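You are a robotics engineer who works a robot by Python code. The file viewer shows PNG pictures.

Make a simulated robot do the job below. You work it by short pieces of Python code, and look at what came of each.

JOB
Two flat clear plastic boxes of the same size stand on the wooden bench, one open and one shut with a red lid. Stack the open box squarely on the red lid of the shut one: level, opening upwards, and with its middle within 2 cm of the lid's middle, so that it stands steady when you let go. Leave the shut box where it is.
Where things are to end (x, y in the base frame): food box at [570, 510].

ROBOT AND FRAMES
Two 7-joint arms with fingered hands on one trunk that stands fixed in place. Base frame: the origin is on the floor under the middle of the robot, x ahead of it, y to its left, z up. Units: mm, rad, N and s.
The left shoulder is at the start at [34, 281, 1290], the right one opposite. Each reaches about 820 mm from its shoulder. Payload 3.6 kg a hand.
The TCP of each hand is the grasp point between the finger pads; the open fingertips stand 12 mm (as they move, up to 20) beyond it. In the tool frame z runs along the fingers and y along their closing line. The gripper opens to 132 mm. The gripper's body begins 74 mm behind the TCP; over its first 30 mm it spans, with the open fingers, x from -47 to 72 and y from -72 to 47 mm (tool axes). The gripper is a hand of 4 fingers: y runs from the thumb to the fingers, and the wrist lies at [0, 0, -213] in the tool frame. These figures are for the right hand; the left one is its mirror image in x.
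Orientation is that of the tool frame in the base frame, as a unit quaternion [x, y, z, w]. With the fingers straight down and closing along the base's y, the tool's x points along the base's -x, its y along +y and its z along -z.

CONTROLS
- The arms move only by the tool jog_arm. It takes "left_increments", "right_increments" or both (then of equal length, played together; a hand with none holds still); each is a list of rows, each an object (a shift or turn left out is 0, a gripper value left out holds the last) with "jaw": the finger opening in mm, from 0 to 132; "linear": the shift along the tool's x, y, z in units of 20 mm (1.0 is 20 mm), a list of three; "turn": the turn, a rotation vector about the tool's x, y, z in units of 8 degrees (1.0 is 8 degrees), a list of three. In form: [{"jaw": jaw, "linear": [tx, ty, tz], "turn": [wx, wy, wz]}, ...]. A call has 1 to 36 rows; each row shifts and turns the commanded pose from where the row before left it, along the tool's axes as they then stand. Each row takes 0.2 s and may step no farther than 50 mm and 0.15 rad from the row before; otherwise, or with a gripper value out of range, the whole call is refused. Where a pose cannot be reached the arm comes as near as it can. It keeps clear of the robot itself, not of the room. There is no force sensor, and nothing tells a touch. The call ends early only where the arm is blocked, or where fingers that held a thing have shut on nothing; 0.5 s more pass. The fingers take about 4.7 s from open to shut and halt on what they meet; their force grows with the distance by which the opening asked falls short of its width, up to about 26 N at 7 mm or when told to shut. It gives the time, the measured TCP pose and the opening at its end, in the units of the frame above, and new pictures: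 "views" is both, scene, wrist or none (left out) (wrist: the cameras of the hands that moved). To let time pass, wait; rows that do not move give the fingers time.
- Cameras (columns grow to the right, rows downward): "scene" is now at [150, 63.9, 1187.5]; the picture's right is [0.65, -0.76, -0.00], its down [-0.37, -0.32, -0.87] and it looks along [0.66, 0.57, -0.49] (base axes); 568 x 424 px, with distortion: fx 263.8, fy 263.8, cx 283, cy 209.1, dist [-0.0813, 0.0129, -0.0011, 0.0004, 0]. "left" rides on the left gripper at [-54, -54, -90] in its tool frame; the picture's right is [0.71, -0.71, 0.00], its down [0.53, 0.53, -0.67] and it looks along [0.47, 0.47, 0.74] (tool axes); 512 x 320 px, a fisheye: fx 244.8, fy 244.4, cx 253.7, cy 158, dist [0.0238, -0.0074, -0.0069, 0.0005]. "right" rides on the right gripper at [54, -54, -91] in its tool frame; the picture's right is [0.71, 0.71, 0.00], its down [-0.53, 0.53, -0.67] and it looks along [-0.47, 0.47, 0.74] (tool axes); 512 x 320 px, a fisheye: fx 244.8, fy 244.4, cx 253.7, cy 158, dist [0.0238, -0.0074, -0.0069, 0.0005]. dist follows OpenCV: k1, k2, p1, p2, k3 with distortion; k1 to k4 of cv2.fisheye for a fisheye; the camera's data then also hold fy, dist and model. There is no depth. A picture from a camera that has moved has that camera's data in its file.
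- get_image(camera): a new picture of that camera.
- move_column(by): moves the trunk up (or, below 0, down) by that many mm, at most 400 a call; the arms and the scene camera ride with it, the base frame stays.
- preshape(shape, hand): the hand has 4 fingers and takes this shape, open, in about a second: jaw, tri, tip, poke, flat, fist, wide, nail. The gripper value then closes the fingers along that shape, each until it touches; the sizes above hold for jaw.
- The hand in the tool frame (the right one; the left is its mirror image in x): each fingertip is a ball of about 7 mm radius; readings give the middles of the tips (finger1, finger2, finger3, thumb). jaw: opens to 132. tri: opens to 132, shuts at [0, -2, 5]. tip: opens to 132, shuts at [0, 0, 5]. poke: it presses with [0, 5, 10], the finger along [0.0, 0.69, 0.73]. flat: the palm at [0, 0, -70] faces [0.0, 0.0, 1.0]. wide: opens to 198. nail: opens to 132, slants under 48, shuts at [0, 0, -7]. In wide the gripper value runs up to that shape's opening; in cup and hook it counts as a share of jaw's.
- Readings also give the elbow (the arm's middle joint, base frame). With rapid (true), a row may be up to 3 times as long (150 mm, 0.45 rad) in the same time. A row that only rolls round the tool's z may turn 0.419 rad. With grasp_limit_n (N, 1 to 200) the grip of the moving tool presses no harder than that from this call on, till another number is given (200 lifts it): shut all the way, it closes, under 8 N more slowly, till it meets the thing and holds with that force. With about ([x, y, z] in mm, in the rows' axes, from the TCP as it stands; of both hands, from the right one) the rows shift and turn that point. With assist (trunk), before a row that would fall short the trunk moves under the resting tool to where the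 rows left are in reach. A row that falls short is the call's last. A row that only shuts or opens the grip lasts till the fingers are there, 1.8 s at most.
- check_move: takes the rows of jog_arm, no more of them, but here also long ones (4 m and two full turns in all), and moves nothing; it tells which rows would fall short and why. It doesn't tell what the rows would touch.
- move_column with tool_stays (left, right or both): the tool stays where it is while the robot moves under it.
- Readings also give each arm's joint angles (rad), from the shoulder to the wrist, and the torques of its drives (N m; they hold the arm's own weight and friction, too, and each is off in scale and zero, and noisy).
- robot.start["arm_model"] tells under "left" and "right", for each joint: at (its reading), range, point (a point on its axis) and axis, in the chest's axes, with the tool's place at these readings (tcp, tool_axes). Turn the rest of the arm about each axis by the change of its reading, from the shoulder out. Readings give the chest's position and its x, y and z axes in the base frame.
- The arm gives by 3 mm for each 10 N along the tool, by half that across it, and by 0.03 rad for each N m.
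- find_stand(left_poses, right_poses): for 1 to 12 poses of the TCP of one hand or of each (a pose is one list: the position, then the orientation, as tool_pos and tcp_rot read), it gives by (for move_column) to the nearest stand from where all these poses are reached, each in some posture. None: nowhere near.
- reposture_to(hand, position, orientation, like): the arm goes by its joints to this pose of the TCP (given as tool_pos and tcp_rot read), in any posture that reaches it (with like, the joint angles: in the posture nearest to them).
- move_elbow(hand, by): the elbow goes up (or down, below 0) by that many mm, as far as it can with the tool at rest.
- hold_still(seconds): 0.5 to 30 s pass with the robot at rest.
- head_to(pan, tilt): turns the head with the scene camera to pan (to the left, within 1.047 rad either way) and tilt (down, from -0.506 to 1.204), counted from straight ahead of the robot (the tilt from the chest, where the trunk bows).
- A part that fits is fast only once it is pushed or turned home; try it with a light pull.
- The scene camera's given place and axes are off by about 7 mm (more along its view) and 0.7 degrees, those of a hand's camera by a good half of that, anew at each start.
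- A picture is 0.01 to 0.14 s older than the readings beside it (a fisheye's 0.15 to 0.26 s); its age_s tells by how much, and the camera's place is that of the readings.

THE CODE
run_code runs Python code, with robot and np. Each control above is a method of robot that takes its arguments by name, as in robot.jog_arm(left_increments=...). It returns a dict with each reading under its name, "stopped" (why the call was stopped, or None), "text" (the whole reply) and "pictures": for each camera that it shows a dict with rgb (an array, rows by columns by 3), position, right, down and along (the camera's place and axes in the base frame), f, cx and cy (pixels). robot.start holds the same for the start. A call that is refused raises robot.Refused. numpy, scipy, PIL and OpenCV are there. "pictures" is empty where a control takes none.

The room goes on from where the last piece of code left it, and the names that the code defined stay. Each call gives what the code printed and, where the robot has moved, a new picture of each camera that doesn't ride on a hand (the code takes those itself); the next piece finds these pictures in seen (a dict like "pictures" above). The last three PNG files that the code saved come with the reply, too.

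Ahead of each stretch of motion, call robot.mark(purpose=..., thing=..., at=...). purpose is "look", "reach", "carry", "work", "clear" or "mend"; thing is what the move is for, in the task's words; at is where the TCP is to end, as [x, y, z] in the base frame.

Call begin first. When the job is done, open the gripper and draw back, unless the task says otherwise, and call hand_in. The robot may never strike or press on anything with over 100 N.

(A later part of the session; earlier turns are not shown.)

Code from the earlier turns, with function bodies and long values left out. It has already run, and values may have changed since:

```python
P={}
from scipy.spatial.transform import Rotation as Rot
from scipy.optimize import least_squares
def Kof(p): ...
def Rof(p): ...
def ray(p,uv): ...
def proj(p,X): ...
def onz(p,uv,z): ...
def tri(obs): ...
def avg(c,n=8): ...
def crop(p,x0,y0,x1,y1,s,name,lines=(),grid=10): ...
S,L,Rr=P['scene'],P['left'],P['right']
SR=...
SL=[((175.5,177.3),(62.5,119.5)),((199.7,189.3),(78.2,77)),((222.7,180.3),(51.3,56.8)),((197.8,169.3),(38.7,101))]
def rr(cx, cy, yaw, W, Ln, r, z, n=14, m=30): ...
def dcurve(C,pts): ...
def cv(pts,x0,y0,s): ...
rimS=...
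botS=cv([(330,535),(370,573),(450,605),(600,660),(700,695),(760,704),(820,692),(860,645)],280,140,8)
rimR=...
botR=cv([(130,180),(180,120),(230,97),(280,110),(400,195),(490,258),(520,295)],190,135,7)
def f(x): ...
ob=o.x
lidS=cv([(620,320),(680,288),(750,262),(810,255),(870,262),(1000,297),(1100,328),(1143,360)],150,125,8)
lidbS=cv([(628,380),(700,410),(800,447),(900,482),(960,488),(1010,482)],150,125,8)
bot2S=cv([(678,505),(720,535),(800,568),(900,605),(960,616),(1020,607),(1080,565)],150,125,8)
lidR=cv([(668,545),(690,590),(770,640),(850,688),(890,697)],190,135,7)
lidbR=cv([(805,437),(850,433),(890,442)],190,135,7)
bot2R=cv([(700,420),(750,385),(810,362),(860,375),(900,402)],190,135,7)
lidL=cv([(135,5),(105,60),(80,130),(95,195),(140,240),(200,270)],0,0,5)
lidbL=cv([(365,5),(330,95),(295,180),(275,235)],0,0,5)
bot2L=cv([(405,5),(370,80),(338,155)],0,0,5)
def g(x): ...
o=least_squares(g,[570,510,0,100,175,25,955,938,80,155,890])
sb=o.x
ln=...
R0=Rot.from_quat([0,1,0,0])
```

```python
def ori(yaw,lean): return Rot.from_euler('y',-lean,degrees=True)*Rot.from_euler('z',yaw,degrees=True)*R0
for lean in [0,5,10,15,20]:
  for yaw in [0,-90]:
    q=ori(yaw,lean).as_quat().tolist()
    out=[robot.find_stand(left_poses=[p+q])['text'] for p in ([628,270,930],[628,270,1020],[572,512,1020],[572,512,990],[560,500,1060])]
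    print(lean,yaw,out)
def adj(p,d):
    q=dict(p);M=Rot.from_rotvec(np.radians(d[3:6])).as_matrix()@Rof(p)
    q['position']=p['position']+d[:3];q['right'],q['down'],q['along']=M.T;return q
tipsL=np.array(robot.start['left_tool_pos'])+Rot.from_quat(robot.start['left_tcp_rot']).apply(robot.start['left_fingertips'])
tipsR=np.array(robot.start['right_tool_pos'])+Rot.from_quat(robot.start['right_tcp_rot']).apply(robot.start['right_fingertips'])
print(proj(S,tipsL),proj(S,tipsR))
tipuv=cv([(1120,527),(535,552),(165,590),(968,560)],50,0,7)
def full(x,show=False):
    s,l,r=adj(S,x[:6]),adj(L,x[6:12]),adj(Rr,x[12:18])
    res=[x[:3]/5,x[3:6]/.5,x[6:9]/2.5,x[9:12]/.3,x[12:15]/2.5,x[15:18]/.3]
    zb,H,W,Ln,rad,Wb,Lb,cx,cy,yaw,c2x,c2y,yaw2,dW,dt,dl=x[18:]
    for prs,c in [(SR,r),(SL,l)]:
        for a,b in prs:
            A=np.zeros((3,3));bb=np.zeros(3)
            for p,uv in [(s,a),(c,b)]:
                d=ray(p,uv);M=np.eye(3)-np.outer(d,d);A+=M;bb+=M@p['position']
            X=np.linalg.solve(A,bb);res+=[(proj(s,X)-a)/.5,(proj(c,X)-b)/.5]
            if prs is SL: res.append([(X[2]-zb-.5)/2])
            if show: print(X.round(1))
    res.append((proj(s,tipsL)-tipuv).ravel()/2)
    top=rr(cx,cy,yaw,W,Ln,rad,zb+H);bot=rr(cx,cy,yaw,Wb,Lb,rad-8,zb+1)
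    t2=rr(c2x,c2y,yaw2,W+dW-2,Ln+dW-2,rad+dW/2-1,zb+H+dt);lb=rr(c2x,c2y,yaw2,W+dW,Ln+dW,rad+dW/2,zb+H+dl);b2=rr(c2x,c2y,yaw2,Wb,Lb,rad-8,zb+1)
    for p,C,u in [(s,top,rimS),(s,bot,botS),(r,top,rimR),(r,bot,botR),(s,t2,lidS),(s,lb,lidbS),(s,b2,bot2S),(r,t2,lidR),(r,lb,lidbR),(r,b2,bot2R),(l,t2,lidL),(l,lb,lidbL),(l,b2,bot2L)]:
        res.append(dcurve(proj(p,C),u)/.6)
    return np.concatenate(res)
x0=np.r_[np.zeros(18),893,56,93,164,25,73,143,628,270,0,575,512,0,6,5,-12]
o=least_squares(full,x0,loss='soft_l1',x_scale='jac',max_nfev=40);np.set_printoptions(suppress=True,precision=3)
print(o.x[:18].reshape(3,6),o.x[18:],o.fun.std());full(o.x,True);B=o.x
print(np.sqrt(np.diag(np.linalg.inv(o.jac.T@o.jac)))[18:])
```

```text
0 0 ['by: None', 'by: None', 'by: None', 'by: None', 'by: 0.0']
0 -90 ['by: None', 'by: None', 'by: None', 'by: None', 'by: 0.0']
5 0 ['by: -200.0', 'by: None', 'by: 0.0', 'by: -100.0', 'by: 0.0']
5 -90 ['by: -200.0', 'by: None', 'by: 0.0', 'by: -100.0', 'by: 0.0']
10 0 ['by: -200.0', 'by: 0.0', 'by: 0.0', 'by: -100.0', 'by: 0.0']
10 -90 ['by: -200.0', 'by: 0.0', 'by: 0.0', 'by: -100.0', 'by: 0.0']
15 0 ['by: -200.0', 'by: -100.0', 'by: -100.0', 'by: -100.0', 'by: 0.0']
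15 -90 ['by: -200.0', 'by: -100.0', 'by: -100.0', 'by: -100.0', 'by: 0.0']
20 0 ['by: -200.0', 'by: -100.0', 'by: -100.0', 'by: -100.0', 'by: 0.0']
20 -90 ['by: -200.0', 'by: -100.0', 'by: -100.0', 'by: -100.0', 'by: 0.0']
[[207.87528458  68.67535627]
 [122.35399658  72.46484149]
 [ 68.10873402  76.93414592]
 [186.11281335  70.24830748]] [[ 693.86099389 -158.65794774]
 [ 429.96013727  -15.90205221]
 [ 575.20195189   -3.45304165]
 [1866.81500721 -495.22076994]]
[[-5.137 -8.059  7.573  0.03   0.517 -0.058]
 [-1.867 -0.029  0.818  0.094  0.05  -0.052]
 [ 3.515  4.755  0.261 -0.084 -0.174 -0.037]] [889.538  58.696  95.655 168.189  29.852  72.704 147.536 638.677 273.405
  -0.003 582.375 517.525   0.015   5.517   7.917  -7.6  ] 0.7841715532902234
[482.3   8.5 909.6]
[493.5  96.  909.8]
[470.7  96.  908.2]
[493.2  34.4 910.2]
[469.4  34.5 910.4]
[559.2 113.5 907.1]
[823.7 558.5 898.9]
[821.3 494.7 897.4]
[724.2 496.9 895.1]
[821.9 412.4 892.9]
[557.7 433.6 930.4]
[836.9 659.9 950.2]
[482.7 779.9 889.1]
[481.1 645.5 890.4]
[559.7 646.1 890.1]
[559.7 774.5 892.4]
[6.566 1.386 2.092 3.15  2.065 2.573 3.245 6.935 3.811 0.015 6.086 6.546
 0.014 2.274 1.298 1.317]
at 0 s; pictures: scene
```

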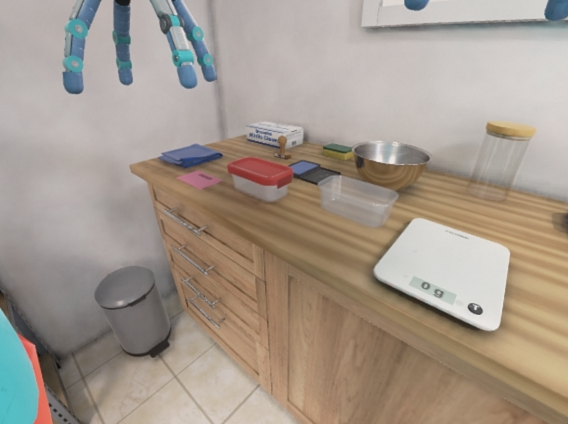

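```python
def full2(x):
    return np.r_[full(x),(x[28]-570)/3,(x[29]-510)/3]
o=least_squares(full2,B,x_scale='jac',max_nfev=20);B=o.x
print(o.x[:18].reshape(3,6),o.x[18:],o.fun.std())
s,r=adj(S,B[:6]),adj(Rr,B[12:18])
bS=cv([(575,70),(620,30),(720,10),(850,10),(1000,28),(1150,72),(1217,130),(1170,182),(1000,202),(850,187),(700,150),(610,112)],280,140,8)
bR=cv([(40,530),(130,565),(210,620),(246,690),(215,755),(130,785),(40,792)],190,135,7)
def circ(x): t=np.linspace(0,2*np.pi,120,endpoint=False);return np.c_[x[0]+x[3]*np.cos(t),x[1]+x[3]*np.sin(t),0*t+x[2]]
ob_=least_squares(lambda x:np.r_[dcurve(proj(s,circ(x)),bS),dcurve(proj(r,circ(x)),bR)],[840,290,985,100]);print('bowl',ob_.x,ob_.fun.std())
def rows_from(p0,Q0,poses,jaws=None):
    rows=[];p=np.array(p0,float);Q=Q0
    for i,(p1,Q1) in enumerate(poses):
        row={'linear':(Q.inv().apply(np.array(p1)-p)/20).tolist(),'turn':(np.degrees((Q.inv()*Q1).as_rotvec())/8).tolist()}
        if jaws is not None and jaws[i] is not None: row['jaw']=float(jaws[i])
        rows.append(row);p=np.array(p1,float);Q=Q1
    return rows
p0=robot.start['left_tool_pos']
for lean in [6,10,15]:
  for yaw in [0,-90,90]:
    Q=ori(yaw,lean)
    rr_=robot.check_move(left_increments=rows_from(p0,R0,[([612,268,1020],Q),([628,268,935],Q),([625,275,1030],Q),([572,512,1030],Q),([572,512,1000],Q),([555,512,1090],Q)]))
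    print(lean,yaw,rr_['text'])
```

```text
[[-4.847 -7.505  7.38   0.058  0.506 -0.043]
 [-4.062 -2.641  1.547 -0.09   0.168 -0.051]
 [ 2.397  5.47  -0.958 -0.041  0.014  0.095]] [894.907  57.985  92.548 165.833  28.097  70.056 144.294 629.537 270.235
  -0.002 574.387 510.154   0.013   5.18    7.438  -7.387] 0.7624212030645929
bowl [827.542 277.52  987.908 100.767] 0.24122599463964434
6 0 every row is in reach
left fingertips at the last pose, as now bent (base frame): [[627.0, 512.0, 1091.0], [554.0, 585.0, 1083.0], [482.0, 512.0, 1076.0], [554.0, 439.0, 1083.0]]
6 -90 left hand would fall short: row 4, 5, 6 (row 4: joint 7 at its end (1 is at the shoulder); short by 27.0 mm and 0.0 rad; another posture of the arm reaches the last pose; with assist the robot looks for a place from which the rows are in reach)
left fingertips at the last pose, as now bent (base frame): [[554.0, 439.0, 1083.0], [627.0, 512.0, 1091.0], [554.0, 585.0, 1083.0], [482.0, 512.0, 1076.0]]
6 90 every row is in reach
left fingertips at the last pose, as now bent (base frame): [[554.0, 585.0, 1083.0], [482.0, 512.0, 1076.0], [554.0, 439.0, 1083.0], [627.0, 512.0, 1091.0]]
10 0 every row is in reach
left fingertips at the last pose, as now bent (base frame): [[627.0, 512.0, 1096.0], [555.0, 585.0, 1083.0], [483.0, 512.0, 1071.0], [555.0, 439.0, 1083.0]]
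10 -90 left hand would fall short: row 4, 5 (row 4: joint 7 at its end (1 is at the shoulder); short by 8.0 mm and 0.0 rad; another posture of the arm reaches the last pose; with assist the robot looks for a place from which the rows are in reach)
left fingertips at the last pose, as now bent (base frame): [[555.0, 439.0, 1083.0], [627.0, 512.0, 1096.0], [555.0, 585.0, 1083.0], [483.0, 512.0, 1071.0]]
10 90 every row is in reach
left fingertips at the last pose, as now bent (base frame): [[555.0, 585.0, 1083.0], [483.0, 512.0, 1071.0], [555.0, 439.0, 1083.0], [627.0, 512.0, 1096.0]]
15 0 every row is in reach
left fingertips at the last pose, as now bent (base frame): [[626.0, 512.0, 1102.0], [555.0, 585.0, 1083.0], [485.0, 512.0, 1064.0], [555.0, 439.0, 1083.0]]
15 -90 every row is in reach
left fingertips at the last pose, as now bent (base frame): [[555.0, 439.0, 1083.0], [626.0, 512.0, 1102.0], [555.0, 585.0, 1083.0], [485.0, 512.0, 1064.0]]
15 90 every row is in reach
left fingertips at the last pose, as now bent (base frame): [[555.0, 585.0, 1083.0], [485.0, 512.0, 1064.0], [555.0, 439.0, 1083.0], [626.0, 512.0, 1102.0]]
at 0 s; pictures: scene
```

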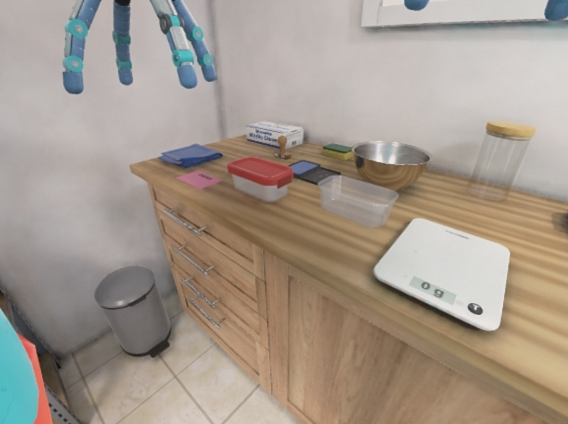

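```python
from scipy.spatial.transform import Slerp
def prof(n,a=.3):
    t=(np.arange(n)+.5)/n;v=np.minimum(1,np.minimum(t,1-t)/a);return np.cumsum(v)/v.sum()
def bez(C,n,a=.3):
    from math import comb
    C=np.array(C,float);k=len(C)-1;t=np.linspace(0,1,400)[:,None]
    X=sum(comb(k,i)*t**i*(1-t)**(k-i)*C[i] for i in range(k+1))
    d=np.r_[0,np.cumsum(np.linalg.norm(np.diff(X,axis=0),axis=1))];u=prof(n,a)
    return np.array([np.interp(u*d[-1],d,X[:,j]) for j in range(3)]).T,u
cp=np.array(robot.start['left_tool_pos']);cQ=R0
def plan(C,Q1,n,jaws=None,a=.3):
    X,u=bez([cp]+list(C),n,a);sl=Slerp([0,1],Rot.concatenate([cQ,Q1]))
    return rows_from(cp,cQ,[(X[i],sl(min(u[i],1))) for i in range(n)],jaws)
def show(r):
    for k in ['stopped','time_s','left_tool_pos','left_tcp_rot','left_width','left_fingertips','left_joint angles','left_joint torques','left_elbow','chest position']: print(k,r.get(k))
Qg=ori(90,8);zt=Qg.apply([0,0,1])
G=np.array([628,270,943.]);pre=G-70*zt
rows=plan([[540,285,1150],pre],Qg,17)
ck=robot.check_move(left_increments=rows+rows_from(pre,Qg,[(G+[6,0,-5],Qg),([622,275,1035],Qg),([574,512,1035],Qg),([574,512,1000],Qg),([555,512,1090],Qg)]))
print(ck['text'])
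if ck['text'].startswith('every'):
    robot.mark(purpose='reach',thing='open box',at=G.tolist())
    r=robot.preshape(shape='tip',hand='left');show(r)
    r=robot.jog_arm(left_increments=rows);show(r);cp=pre;cQ=Qg
    st1=r
    L1=avg('left',5);S1=avg('scene',5);R1=avg('right',5)
    zb,H,W,Ln,rad,Wb,Lb,cx,cy,yaw=B[18:28]
    ln=[(rr(cx,cy,yaw,W,Ln,rad,zb+H),'lime'),(rr(cx,cy,yaw,Wb,Lb,rad-8,zb),'cyan')]
    crop(L1,0,0,512,320,3,'a.png',ln,grid=20)
    crop(S1,210,40,450,250,5,'b.png')
```

```text
every row is in reach
left fingertips at the last pose, as now bent (base frame): [[554.0, 585.0, 1083.0], [482.0, 512.0, 1073.0], [554.0, 439.0, 1083.0], [627.0, 512.0, 1093.0]]
stopped None
time_s 0.9
left_tool_pos [282.6, 361.1, 1187.7]
left_tcp_rot [0.0, 1.0, 0.0, -0.001]
left_width 131.9
left_fingertips [[-94.2, -0.2, -7.4], [0.2, 72.9, 5.9], [94.0, -0.3, -7.9], [-0.2, -72.6, 4.6]]
left_joint angles [0.698, 1.662, -0.3, 2.367, -1.211, 1.721, -0.586]
left_joint torques [6.56, 8.99, 5.6, -2.04, -0.03, -0.04, 0.01]
left_elbow [100.1, 585.0, 1343.1]
chest position [1.7, -0.5, 1290.3]
stopped None
time_s 5.5
left_tool_pos [615.8, 270.1, 1011.0]
left_tcp_rot [0.705, -0.705, 0.047, -0.051]
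left_width 131.7
left_fingertips [[-95.8, 0.4, -10.4], [0.2, 72.9, 5.9], [95.6, -0.4, -9.7], [-0.2, -72.6, 4.6]]
left_joint angles [1.178, 0.658, -0.974, 1.023, -1.941, 1.461, 0.534]
left_joint torques [16.87, 6.06, 5.45, 0.31, -0.13, -0.21, -0.06]
left_elbow [323.1, 391.7, 1221.9]
chest position [2.3, 0.3, 1286.6]
at 5 s; pictures: scene, a.png, b.png
```

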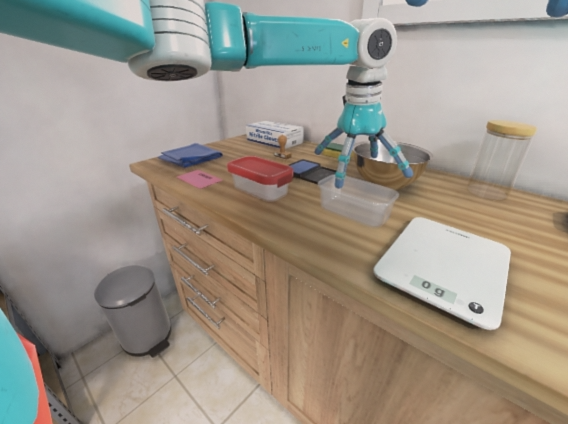

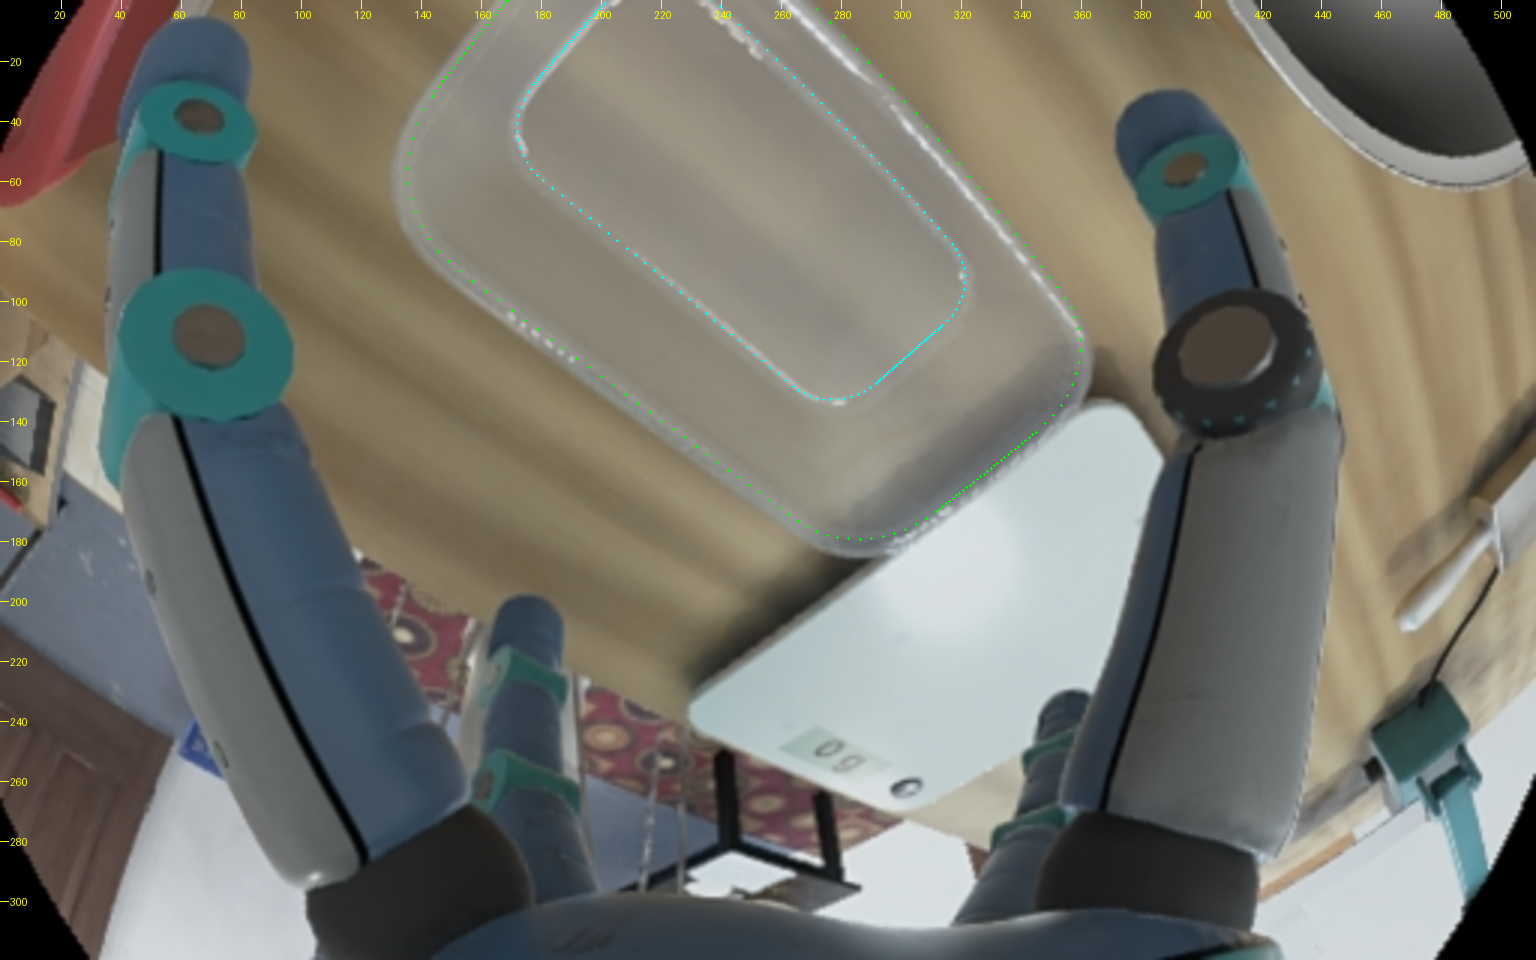

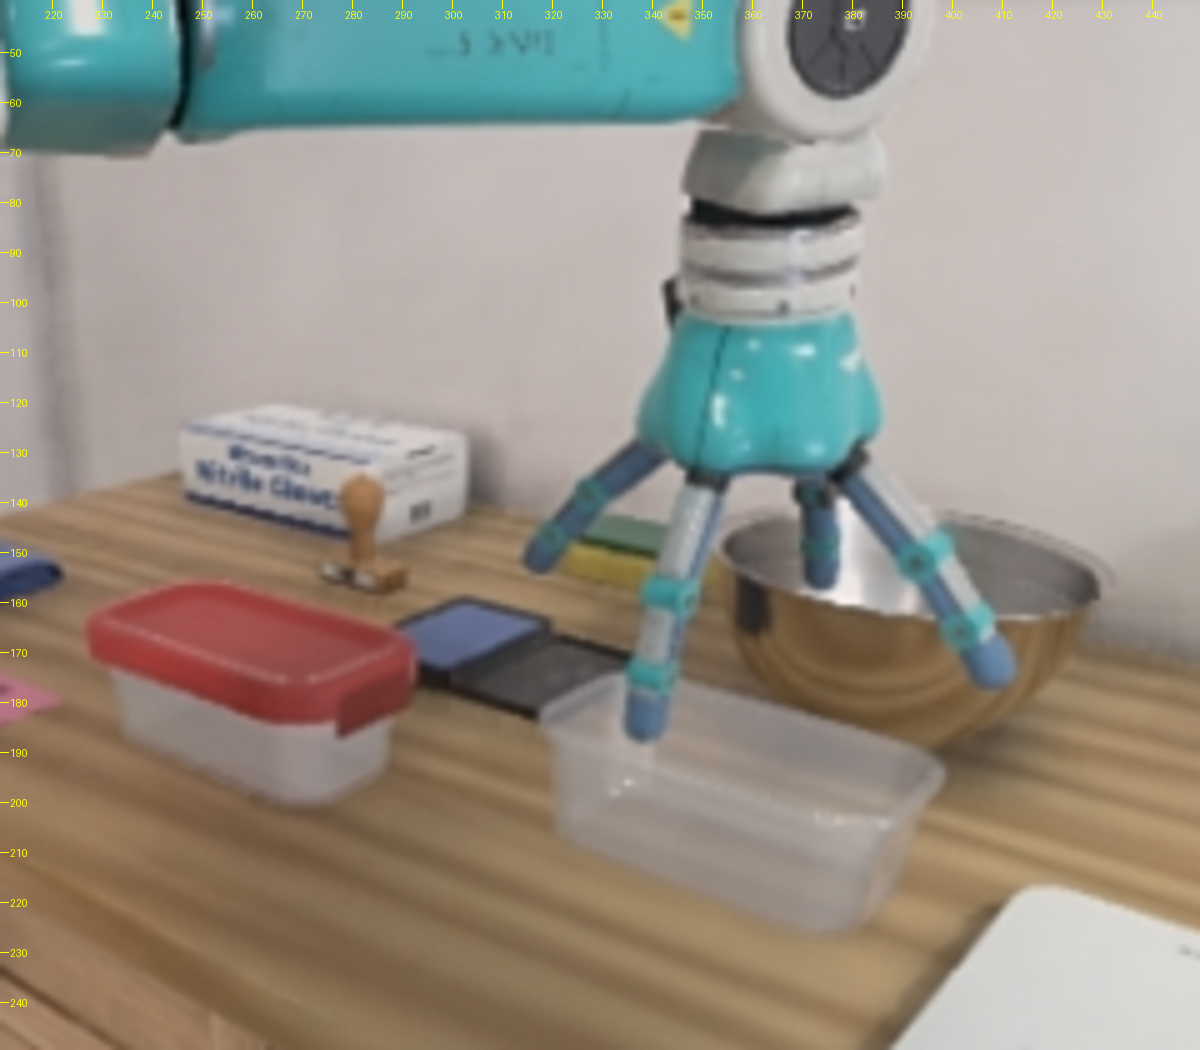

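```python
rimL1=cv([(480,5),(440,65),(405,120),(391,180),(400,230),(432,275),(500,325),(600,394),(700,463),(780,520),(820,547),(865,558),(910,548),(980,497),(1050,440),(1085,400),(1094,355),(1080,315),(1020,235),(950,147),(880,68),(820,5)],0,0,3)
botL1=cv([(600,5),(550,60),(517,110),(520,160),(550,195),(650,272),(750,352),(800,392),(840,404),(880,388),(940,335),(970,285),(955,240),(880,155),(800,68),(740,8)],0,0,3)
tips1=np.array(st1['left_tool_pos'])+Rot.from_quat(st1['left_tcp_rot']).apply(st1['left_fingertips'])
tipuv1=cv([(541,557),(645,722),(993,667),(821,571)],210,40,5)
print(tips1,proj(S1,tips1),tipuv1,proj(adj(S1,B[:6]),tips1))
def Lmove(d,st):
    D=Rot.from_quat(st['left_tcp_rot'])*R0.inv();return np.r_[D.apply(d[:3]),D.apply(d[3:])]
def full3(x):
    zb,H,W,Ln,rad,Wb,Lb,cx,cy,yaw=x[18:28]
    l=adj(L1,Lmove(x[6:12],st1))
    return np.r_[full2(x),dcurve(proj(l,rr(cx,cy,yaw,W,Ln,rad,zb+H)),rimL1)/.7,dcurve(proj(l,rr(cx,cy,yaw,Wb,Lb,rad-8,zb+1)),botL1)/2,(proj(adj(S1,x[:6]),tips1)-tipuv1).ravel()/.7]
o=least_squares(full3,B,x_scale='jac',max_nfev=25);B3=o.x
print(o.x[:18].reshape(3,6),o.x[18:],o.fun.std());print(np.sqrt(np.diag(np.linalg.inv(o.jac.T@o.jac)))[18:])
zb,H,W,Ln,rad,Wb,Lb,cx,cy,yaw=B3[18:28]
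ln=[(rr(cx,cy,yaw,W,Ln,rad,zb+H),'lime'),(rr(cx,cy,yaw,Wb,Lb,rad-8,zb),'cyan'),(tips1,'red')]
crop(adj(L1,Lmove(B3[6:12],st1)),0,0,512,320,3,'a.png',ln,grid=20)
crop(adj(S1,B3[:6]),300,120,420,240,8,'b.png',ln)
crop(adj(R1,B3[12:18]),160,120,330,290,6,'c.png',ln)
```

```text
[[ 613.928  365.84  1021.785]
 [ 544.417  269.962  995.071]
 [ 614.892  174.447 1020.122]
 [ 688.338  270.297 1016.489]] [[318.389 148.869]
 [340.095 182.37 ]
 [409.777 171.576]
 [375.079 152.58 ]] [[317.7 150.9]
 [338.5 183.9]
 [408.1 172.9]
 [373.7 153.7]] [[316.923 149.168]
 [338.009 182.238]
 [406.147 171.301]
 [372.692 152.446]]
[[-3.917 -4.518  6.488  0.15   0.178 -0.081]
 [-0.37   1.208 -4.376  0.309  0.011 -0.04 ]
 [ 3.413  7.652 -0.83   0.089 -0.073  0.157]] [898.931  58.315  91.996 165.183  27.349  69.231 141.707 628.19  271.394
   0.003 573.931 510.091   0.013   4.029   7.101  -8.234] 0.8336225844289589
[1.136 0.626 0.558 0.903 0.781 0.901 1.053 1.181 0.723 0.005 1.223 1.225
 0.011 1.429 0.958 1.009]
at 5 s; pictures: a.png, b.png, c.png
```

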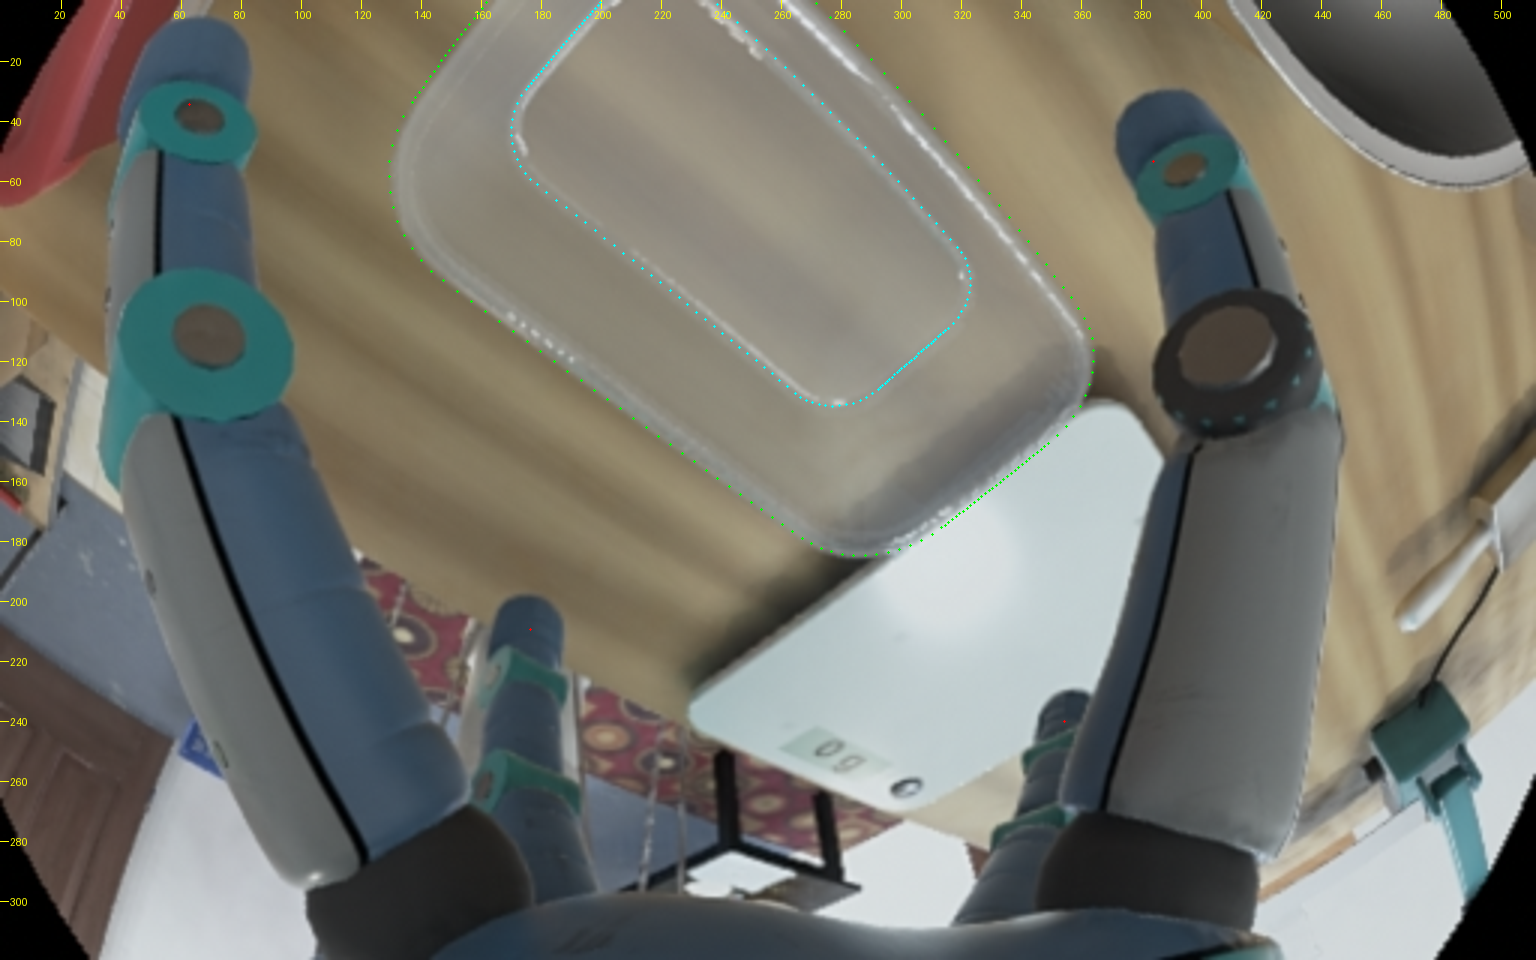

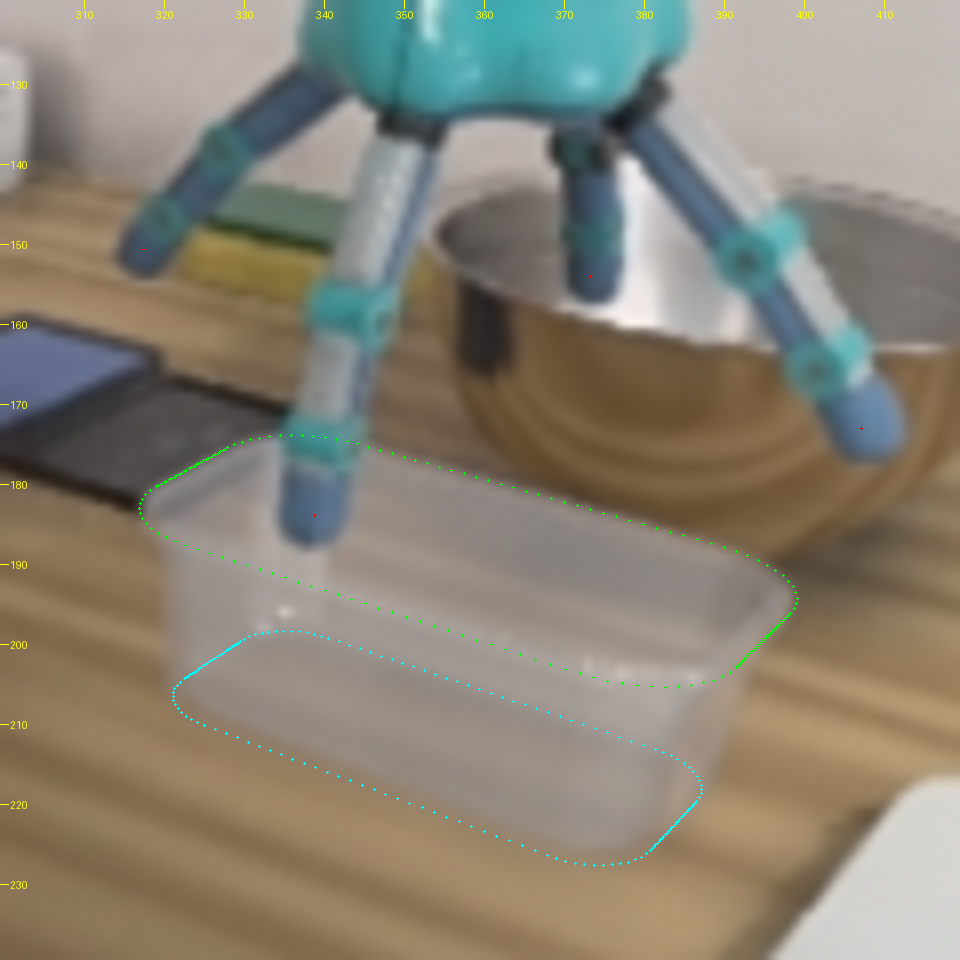

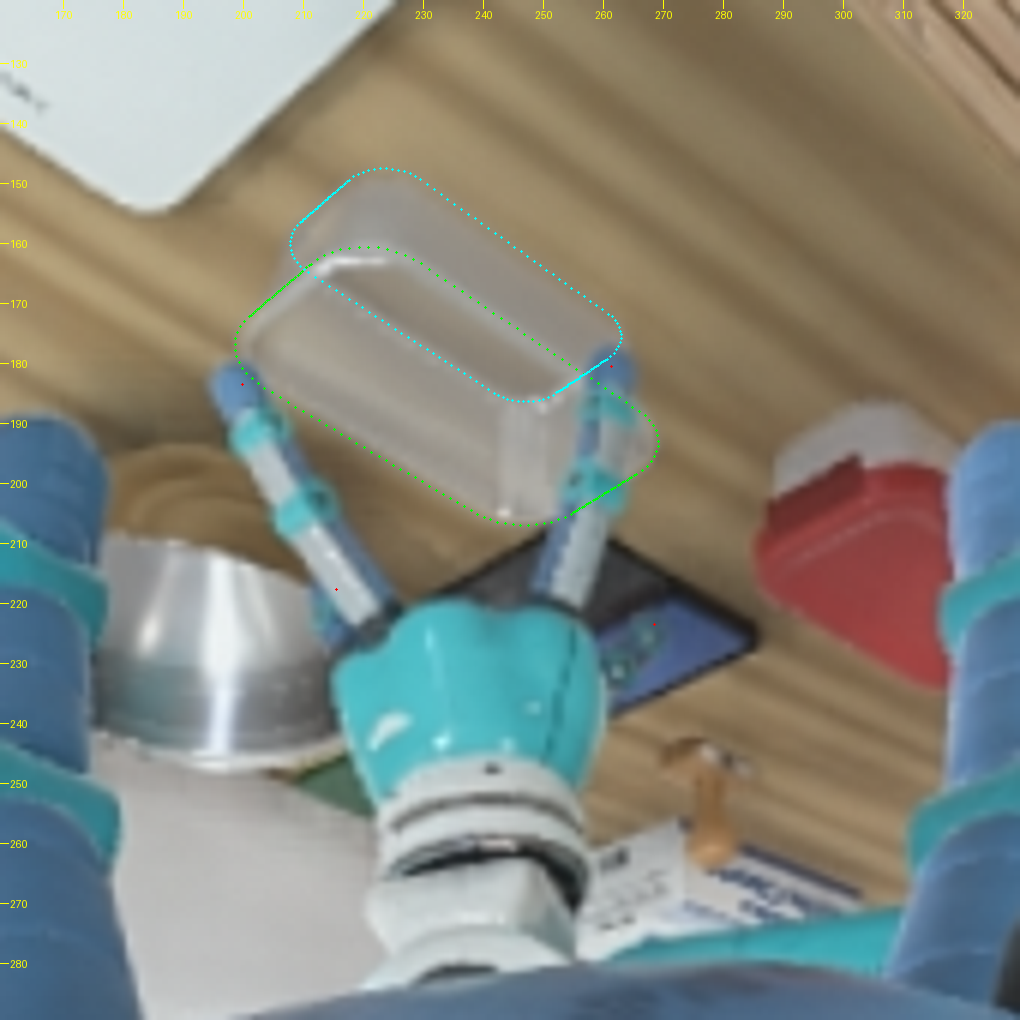

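```python
G=np.array([629.5,271,950.])
robot.mark(purpose='reach',thing='open box',at=[628,271,949])
rows=plan([G],Qg,7,jaws=[129,126,123,120,117,117,117])
r=robot.jog_arm(left_increments=rows);show(r);cp=G
st2=r;L2=avg('left',3);S2=avg('scene',3)
ok=r['stopped'] is None and np.linalg.norm(np.array(r['left_tool_pos'])-[628,271,949])<4
crop(adj(L2,Lmove(B3[6:12],st2)),0,0,512,320,2,'a.png',ln[:2],grid=20)
if ok:
    r=robot.jog_arm(left_increments=[{'jaw':65}],grasp_limit_n=10);show(r)
    st3=r;L3=avg('left',3);S3=avg('scene',4)
    crop(adj(L3,Lmove(B3[6:12],st3)),0,0,512,320,2,'b.png',ln[:2],grid=20)
    crop(adj(S3,B3[:6]),300,130,420,240,8,'c.png',ln[:2])
```

```text
stopped None
time_s 7.3
left_tool_pos [627.7, 271.7, 948.1]
left_tcp_rot [0.705, -0.705, 0.047, -0.051]
left_width 114.5
left_fingertips [[-94.7, -0.3, -8.2], [-0.2, 63.9, 4.7], [94.8, 0.1, -7.8], [0.0, -64.7, 5.6]]
left_joint angles [1.143, 0.541, -1.011, 0.799, -1.967, 1.323, 0.433]
left_joint torques [17.13, 6.52, 4.5, 1.09, -0.11, -0.15, 0.03]
left_elbow [324.2, 361.7, 1200.1]
chest position [2.4, 0.1, 1286.6]
stopped None
time_s 8.8
left_tool_pos [627.5, 271.8, 948.2]
left_tcp_rot [0.706, -0.705, 0.047, -0.05]
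left_width 79.5
left_fingertips [[-93.6, 0.6, -7.5], [0.7, 44.1, 5.3], [92.1, 0.1, -6.8], [-0.1, -50.2, 5.3]]
left_joint angles [1.143, 0.543, -1.009, 0.799, -1.965, 1.325, 0.431]
left_joint torques [17.61, 5.96, 4.61, 0.3, -0.08, -0.01, -0.08]
left_elbow [324.2, 361.7, 1200.1]
chest position [2.4, 0.1, 1286.6]
at 9 s; pictures: scene, a.png, b.png, c.png
```

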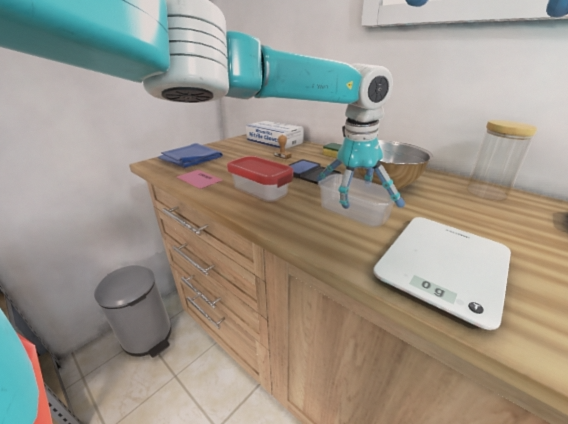

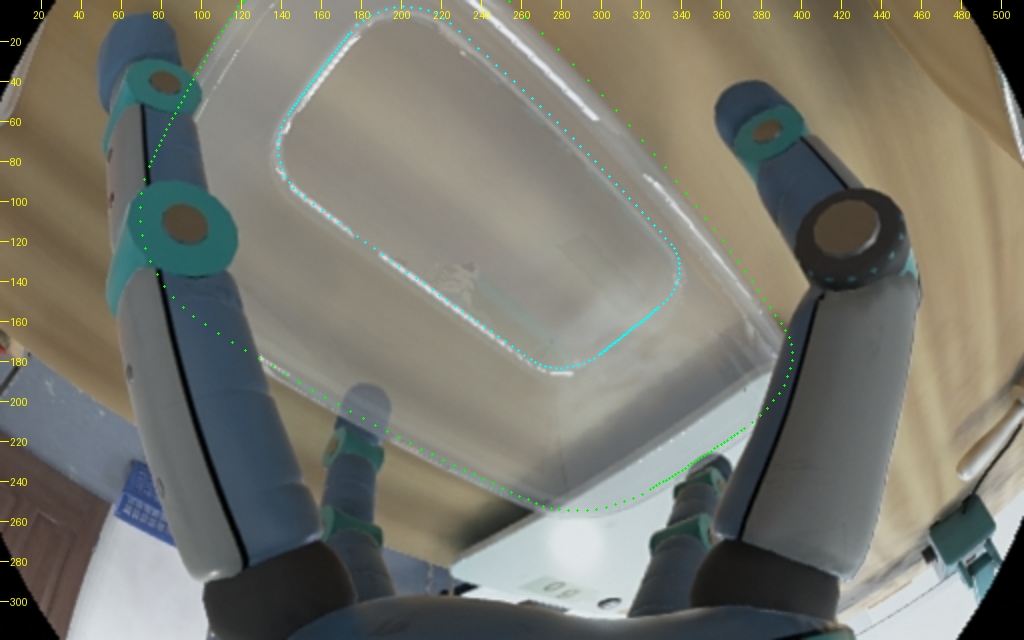

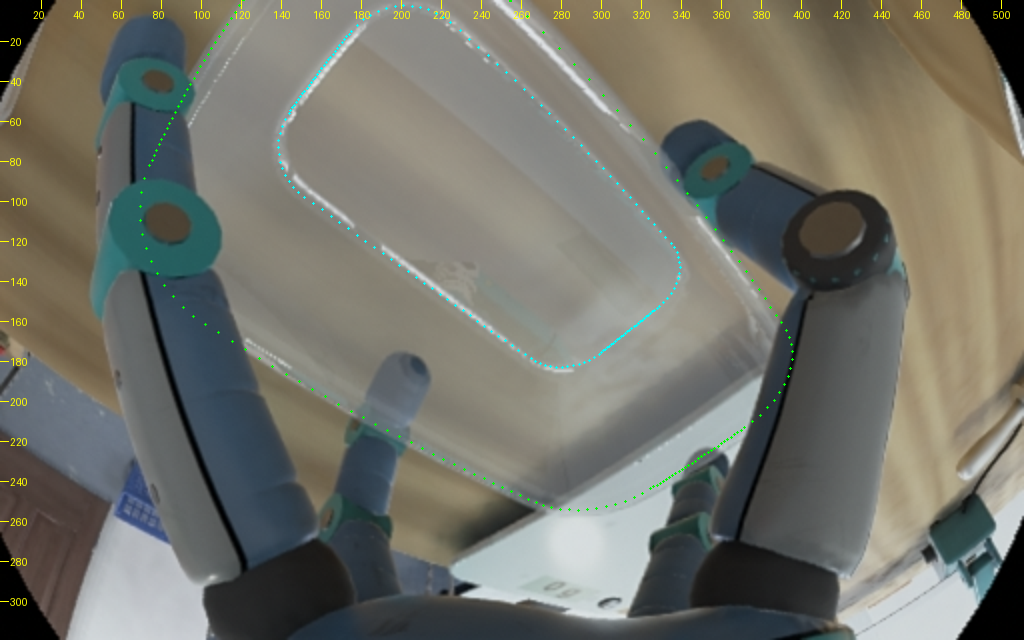

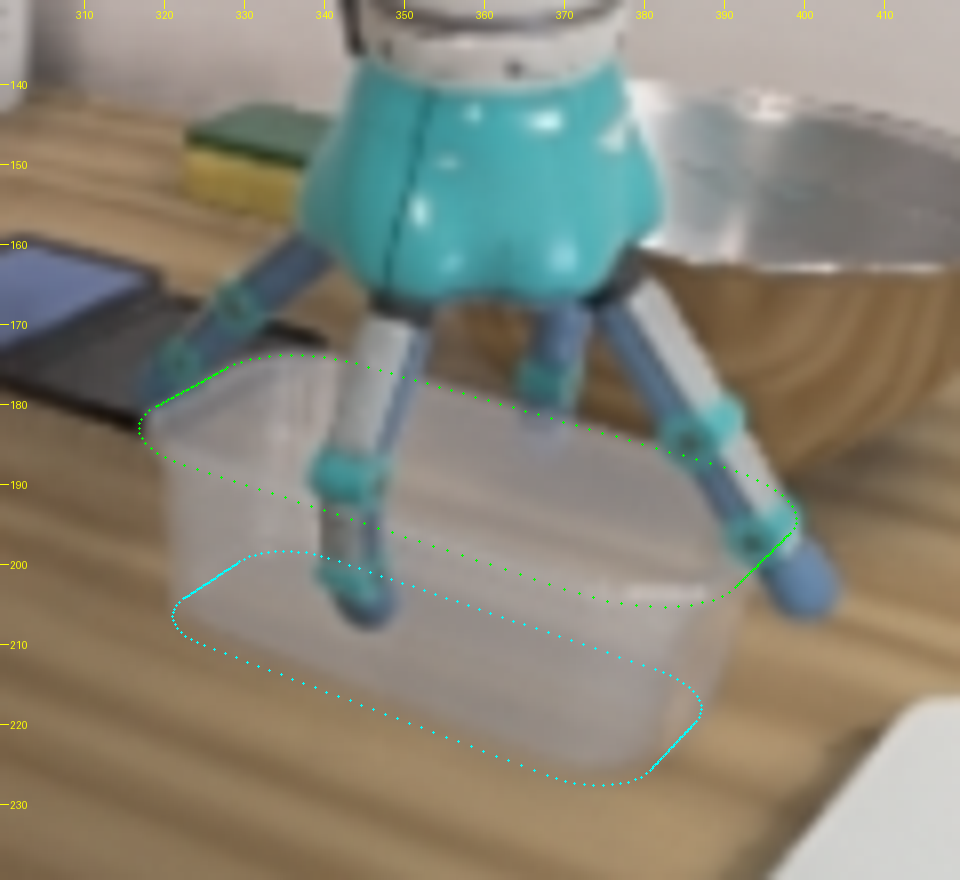

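```python
robot.mark(purpose='carry',thing='open box',at=[573,511,1010])
T=np.array([622,305,1045.])
rows=plan([[629.5,271,1025],T],Qg,8)
r=robot.jog_arm(left_increments=rows);show(r);cp=T
st4=r;L4=avg('left',3);S4=avg('scene',4);R4=avg('right',3)
def held(st,X):
    Q3=Rot.from_quat(st3['left_tcp_rot']);Q=Rot.from_quat(st['left_tcp_rot'])
    return (Q*Q3.inv()).apply(X-np.array(st3['left_tool_pos']))+st['left_tool_pos']
c2x,c2y,yaw2,dW,dt,dl=B3[28:]
lid=rr(c2x,c2y,yaw2,W+dW-2,Ln+dW-2,rad+dW/2-1,zb+H+dt)
l4=[(held(st4,a),c) for a,c in ln[:2]]+[(lid,'yellow')]
crop(adj(L4,Lmove(B3[6:12],st4)),0,0,512,320,2,'a.png',l4,grid=20)
crop(adj(S4,B3[:6]),215,90,420,220,6,'b.png',l4)
```

```text
stopped None
time_s 10.7
left_tool_pos [620.3, 305.3, 1042.1]
left_tcp_rot [0.705, -0.705, 0.047, -0.051]
left_width 79.0
left_fingertips [[-92.9, -0.2, -5.9], [0.7, 44.1, 5.3], [91.1, 0.3, -5.4], [-0.1, -50.2, 5.3]]
left_joint angles [1.21, 0.731, -0.962, 1.019, -1.89, 1.497, 0.469]
left_joint torques [18.5, 6.94, 5.95, 0.9, -0.09, -0.09, -0.02]
left_elbow [318.0, 410.2, 1243.5]
chest position [2.6, 0.2, 1286.5]
at 11 s; pictures: scene, a.png, b.png
```

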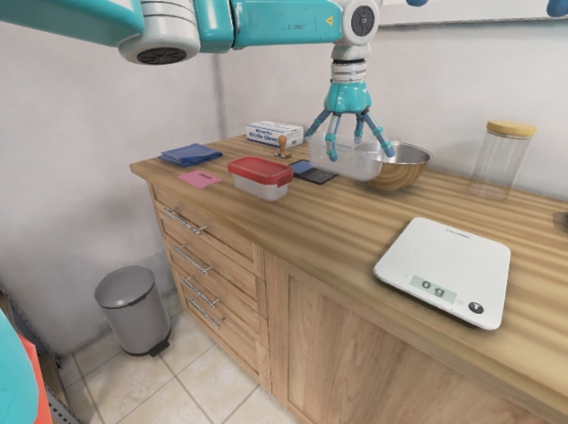

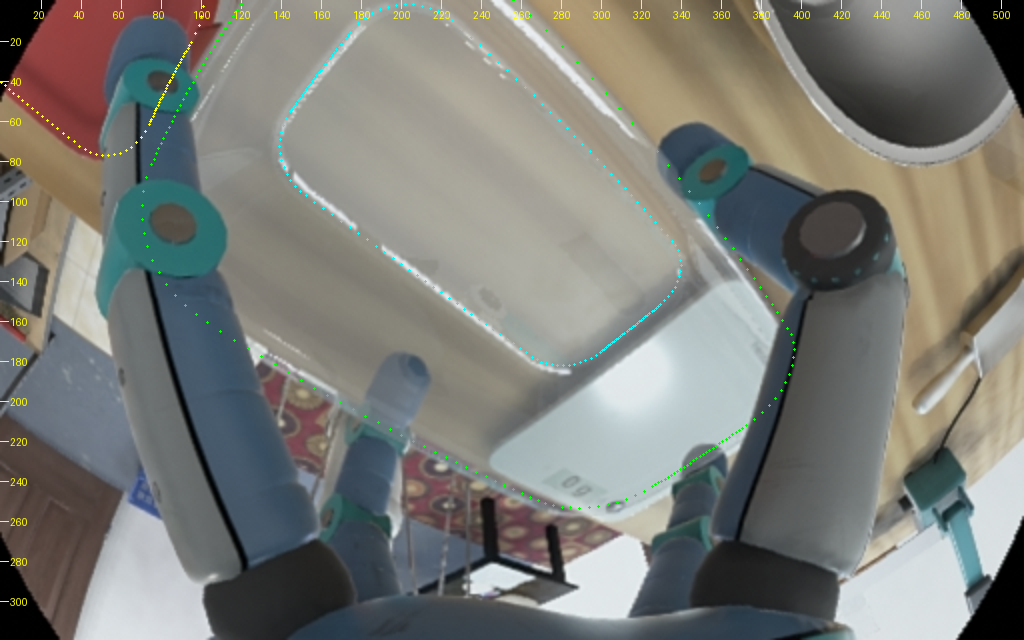

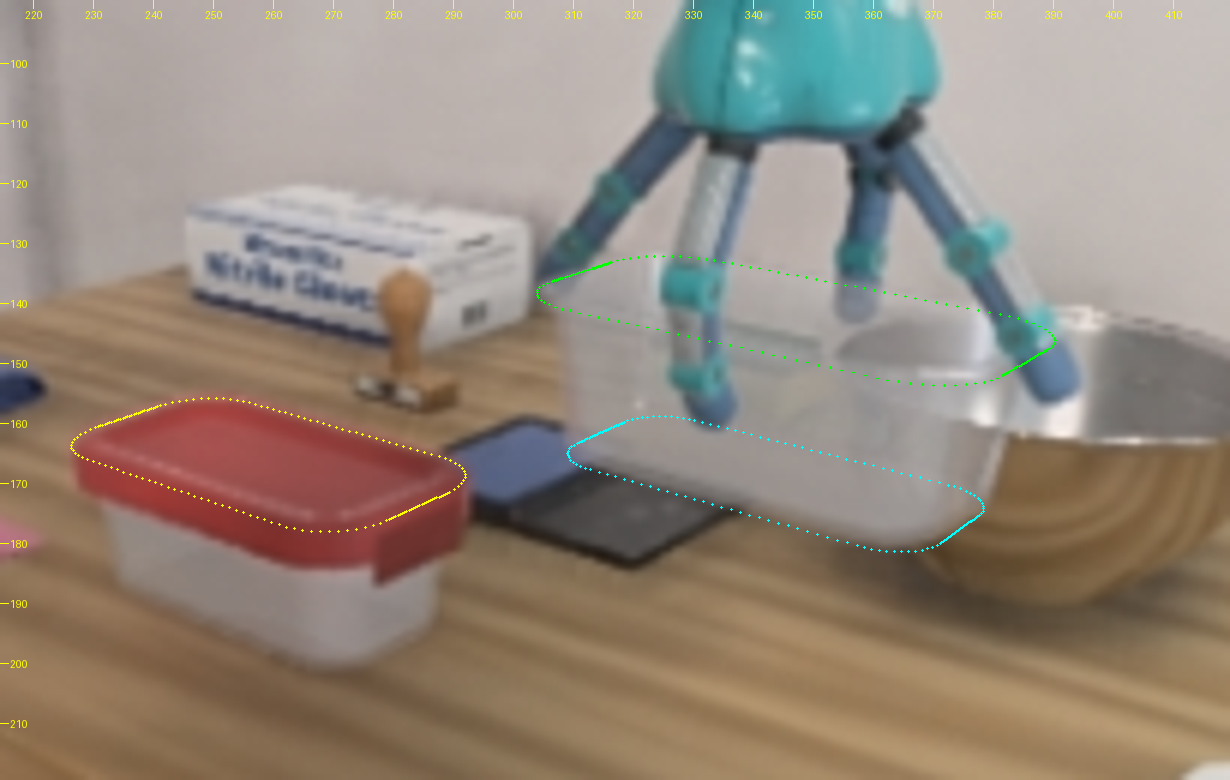

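```python
T=np.array([574.5,510,1032.])
rows=plan([[598,420,1056],[574.5,510,1056],T],Qg,12)
ck=robot.check_move(left_increments=rows);print(ck['text'])
if ck['text'].startswith('every'):
    r=robot.jog_arm(left_increments=rows);show(r);cp=T
    st5=r;L5=avg('left',5);S5=avg('scene',5);R5=avg('right',3)
    l5=[(held(st5,a),c) for a,c in ln[:2]]+[(lid,'yellow')]
    crop(adj(L5,Lmove(B3[6:12],st5)),60,0,420,280,4,'a.png',l5,grid=20)
    crop(adj(S5,B3[:6]),205,100,320,210,9,'b.png',l5)
    crop(adj(L5,Lmove(B3[6:12],st5)),60,0,420,280,4,'c.png',grid=20)
```

```text
every row is in reach
left fingertips at the last pose, as now bent (base frame): [[572.0, 603.0, 1036.0], [530.0, 510.0, 1019.0], [572.0, 419.0, 1035.0], [623.0, 510.0, 1032.0]]
stopped None
time_s 13.7
left_tool_pos [573.5, 511.4, 1030.5]
left_tcp_rot [0.705, -0.705, 0.047, -0.051]
left_width 78.9
left_fingertips [[-92.9, -0.2, -5.9], [0.7, 44.1, 5.3], [91.1, 0.3, -5.4], [-0.1, -50.2, 5.3]]
left_joint angles [1.03, 1.065, -0.888, 0.976, -1.761, 1.415, 0.077]
left_joint torques [14.89, 9.48, 5.84, 0.57, -0.11, -0.22, 0.03]
left_elbow [254.0, 502.5, 1249.7]
chest position [2.4, 0.2, 1286.6]
at 14 s; pictures: scene, a.png, b.png, c.png
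```

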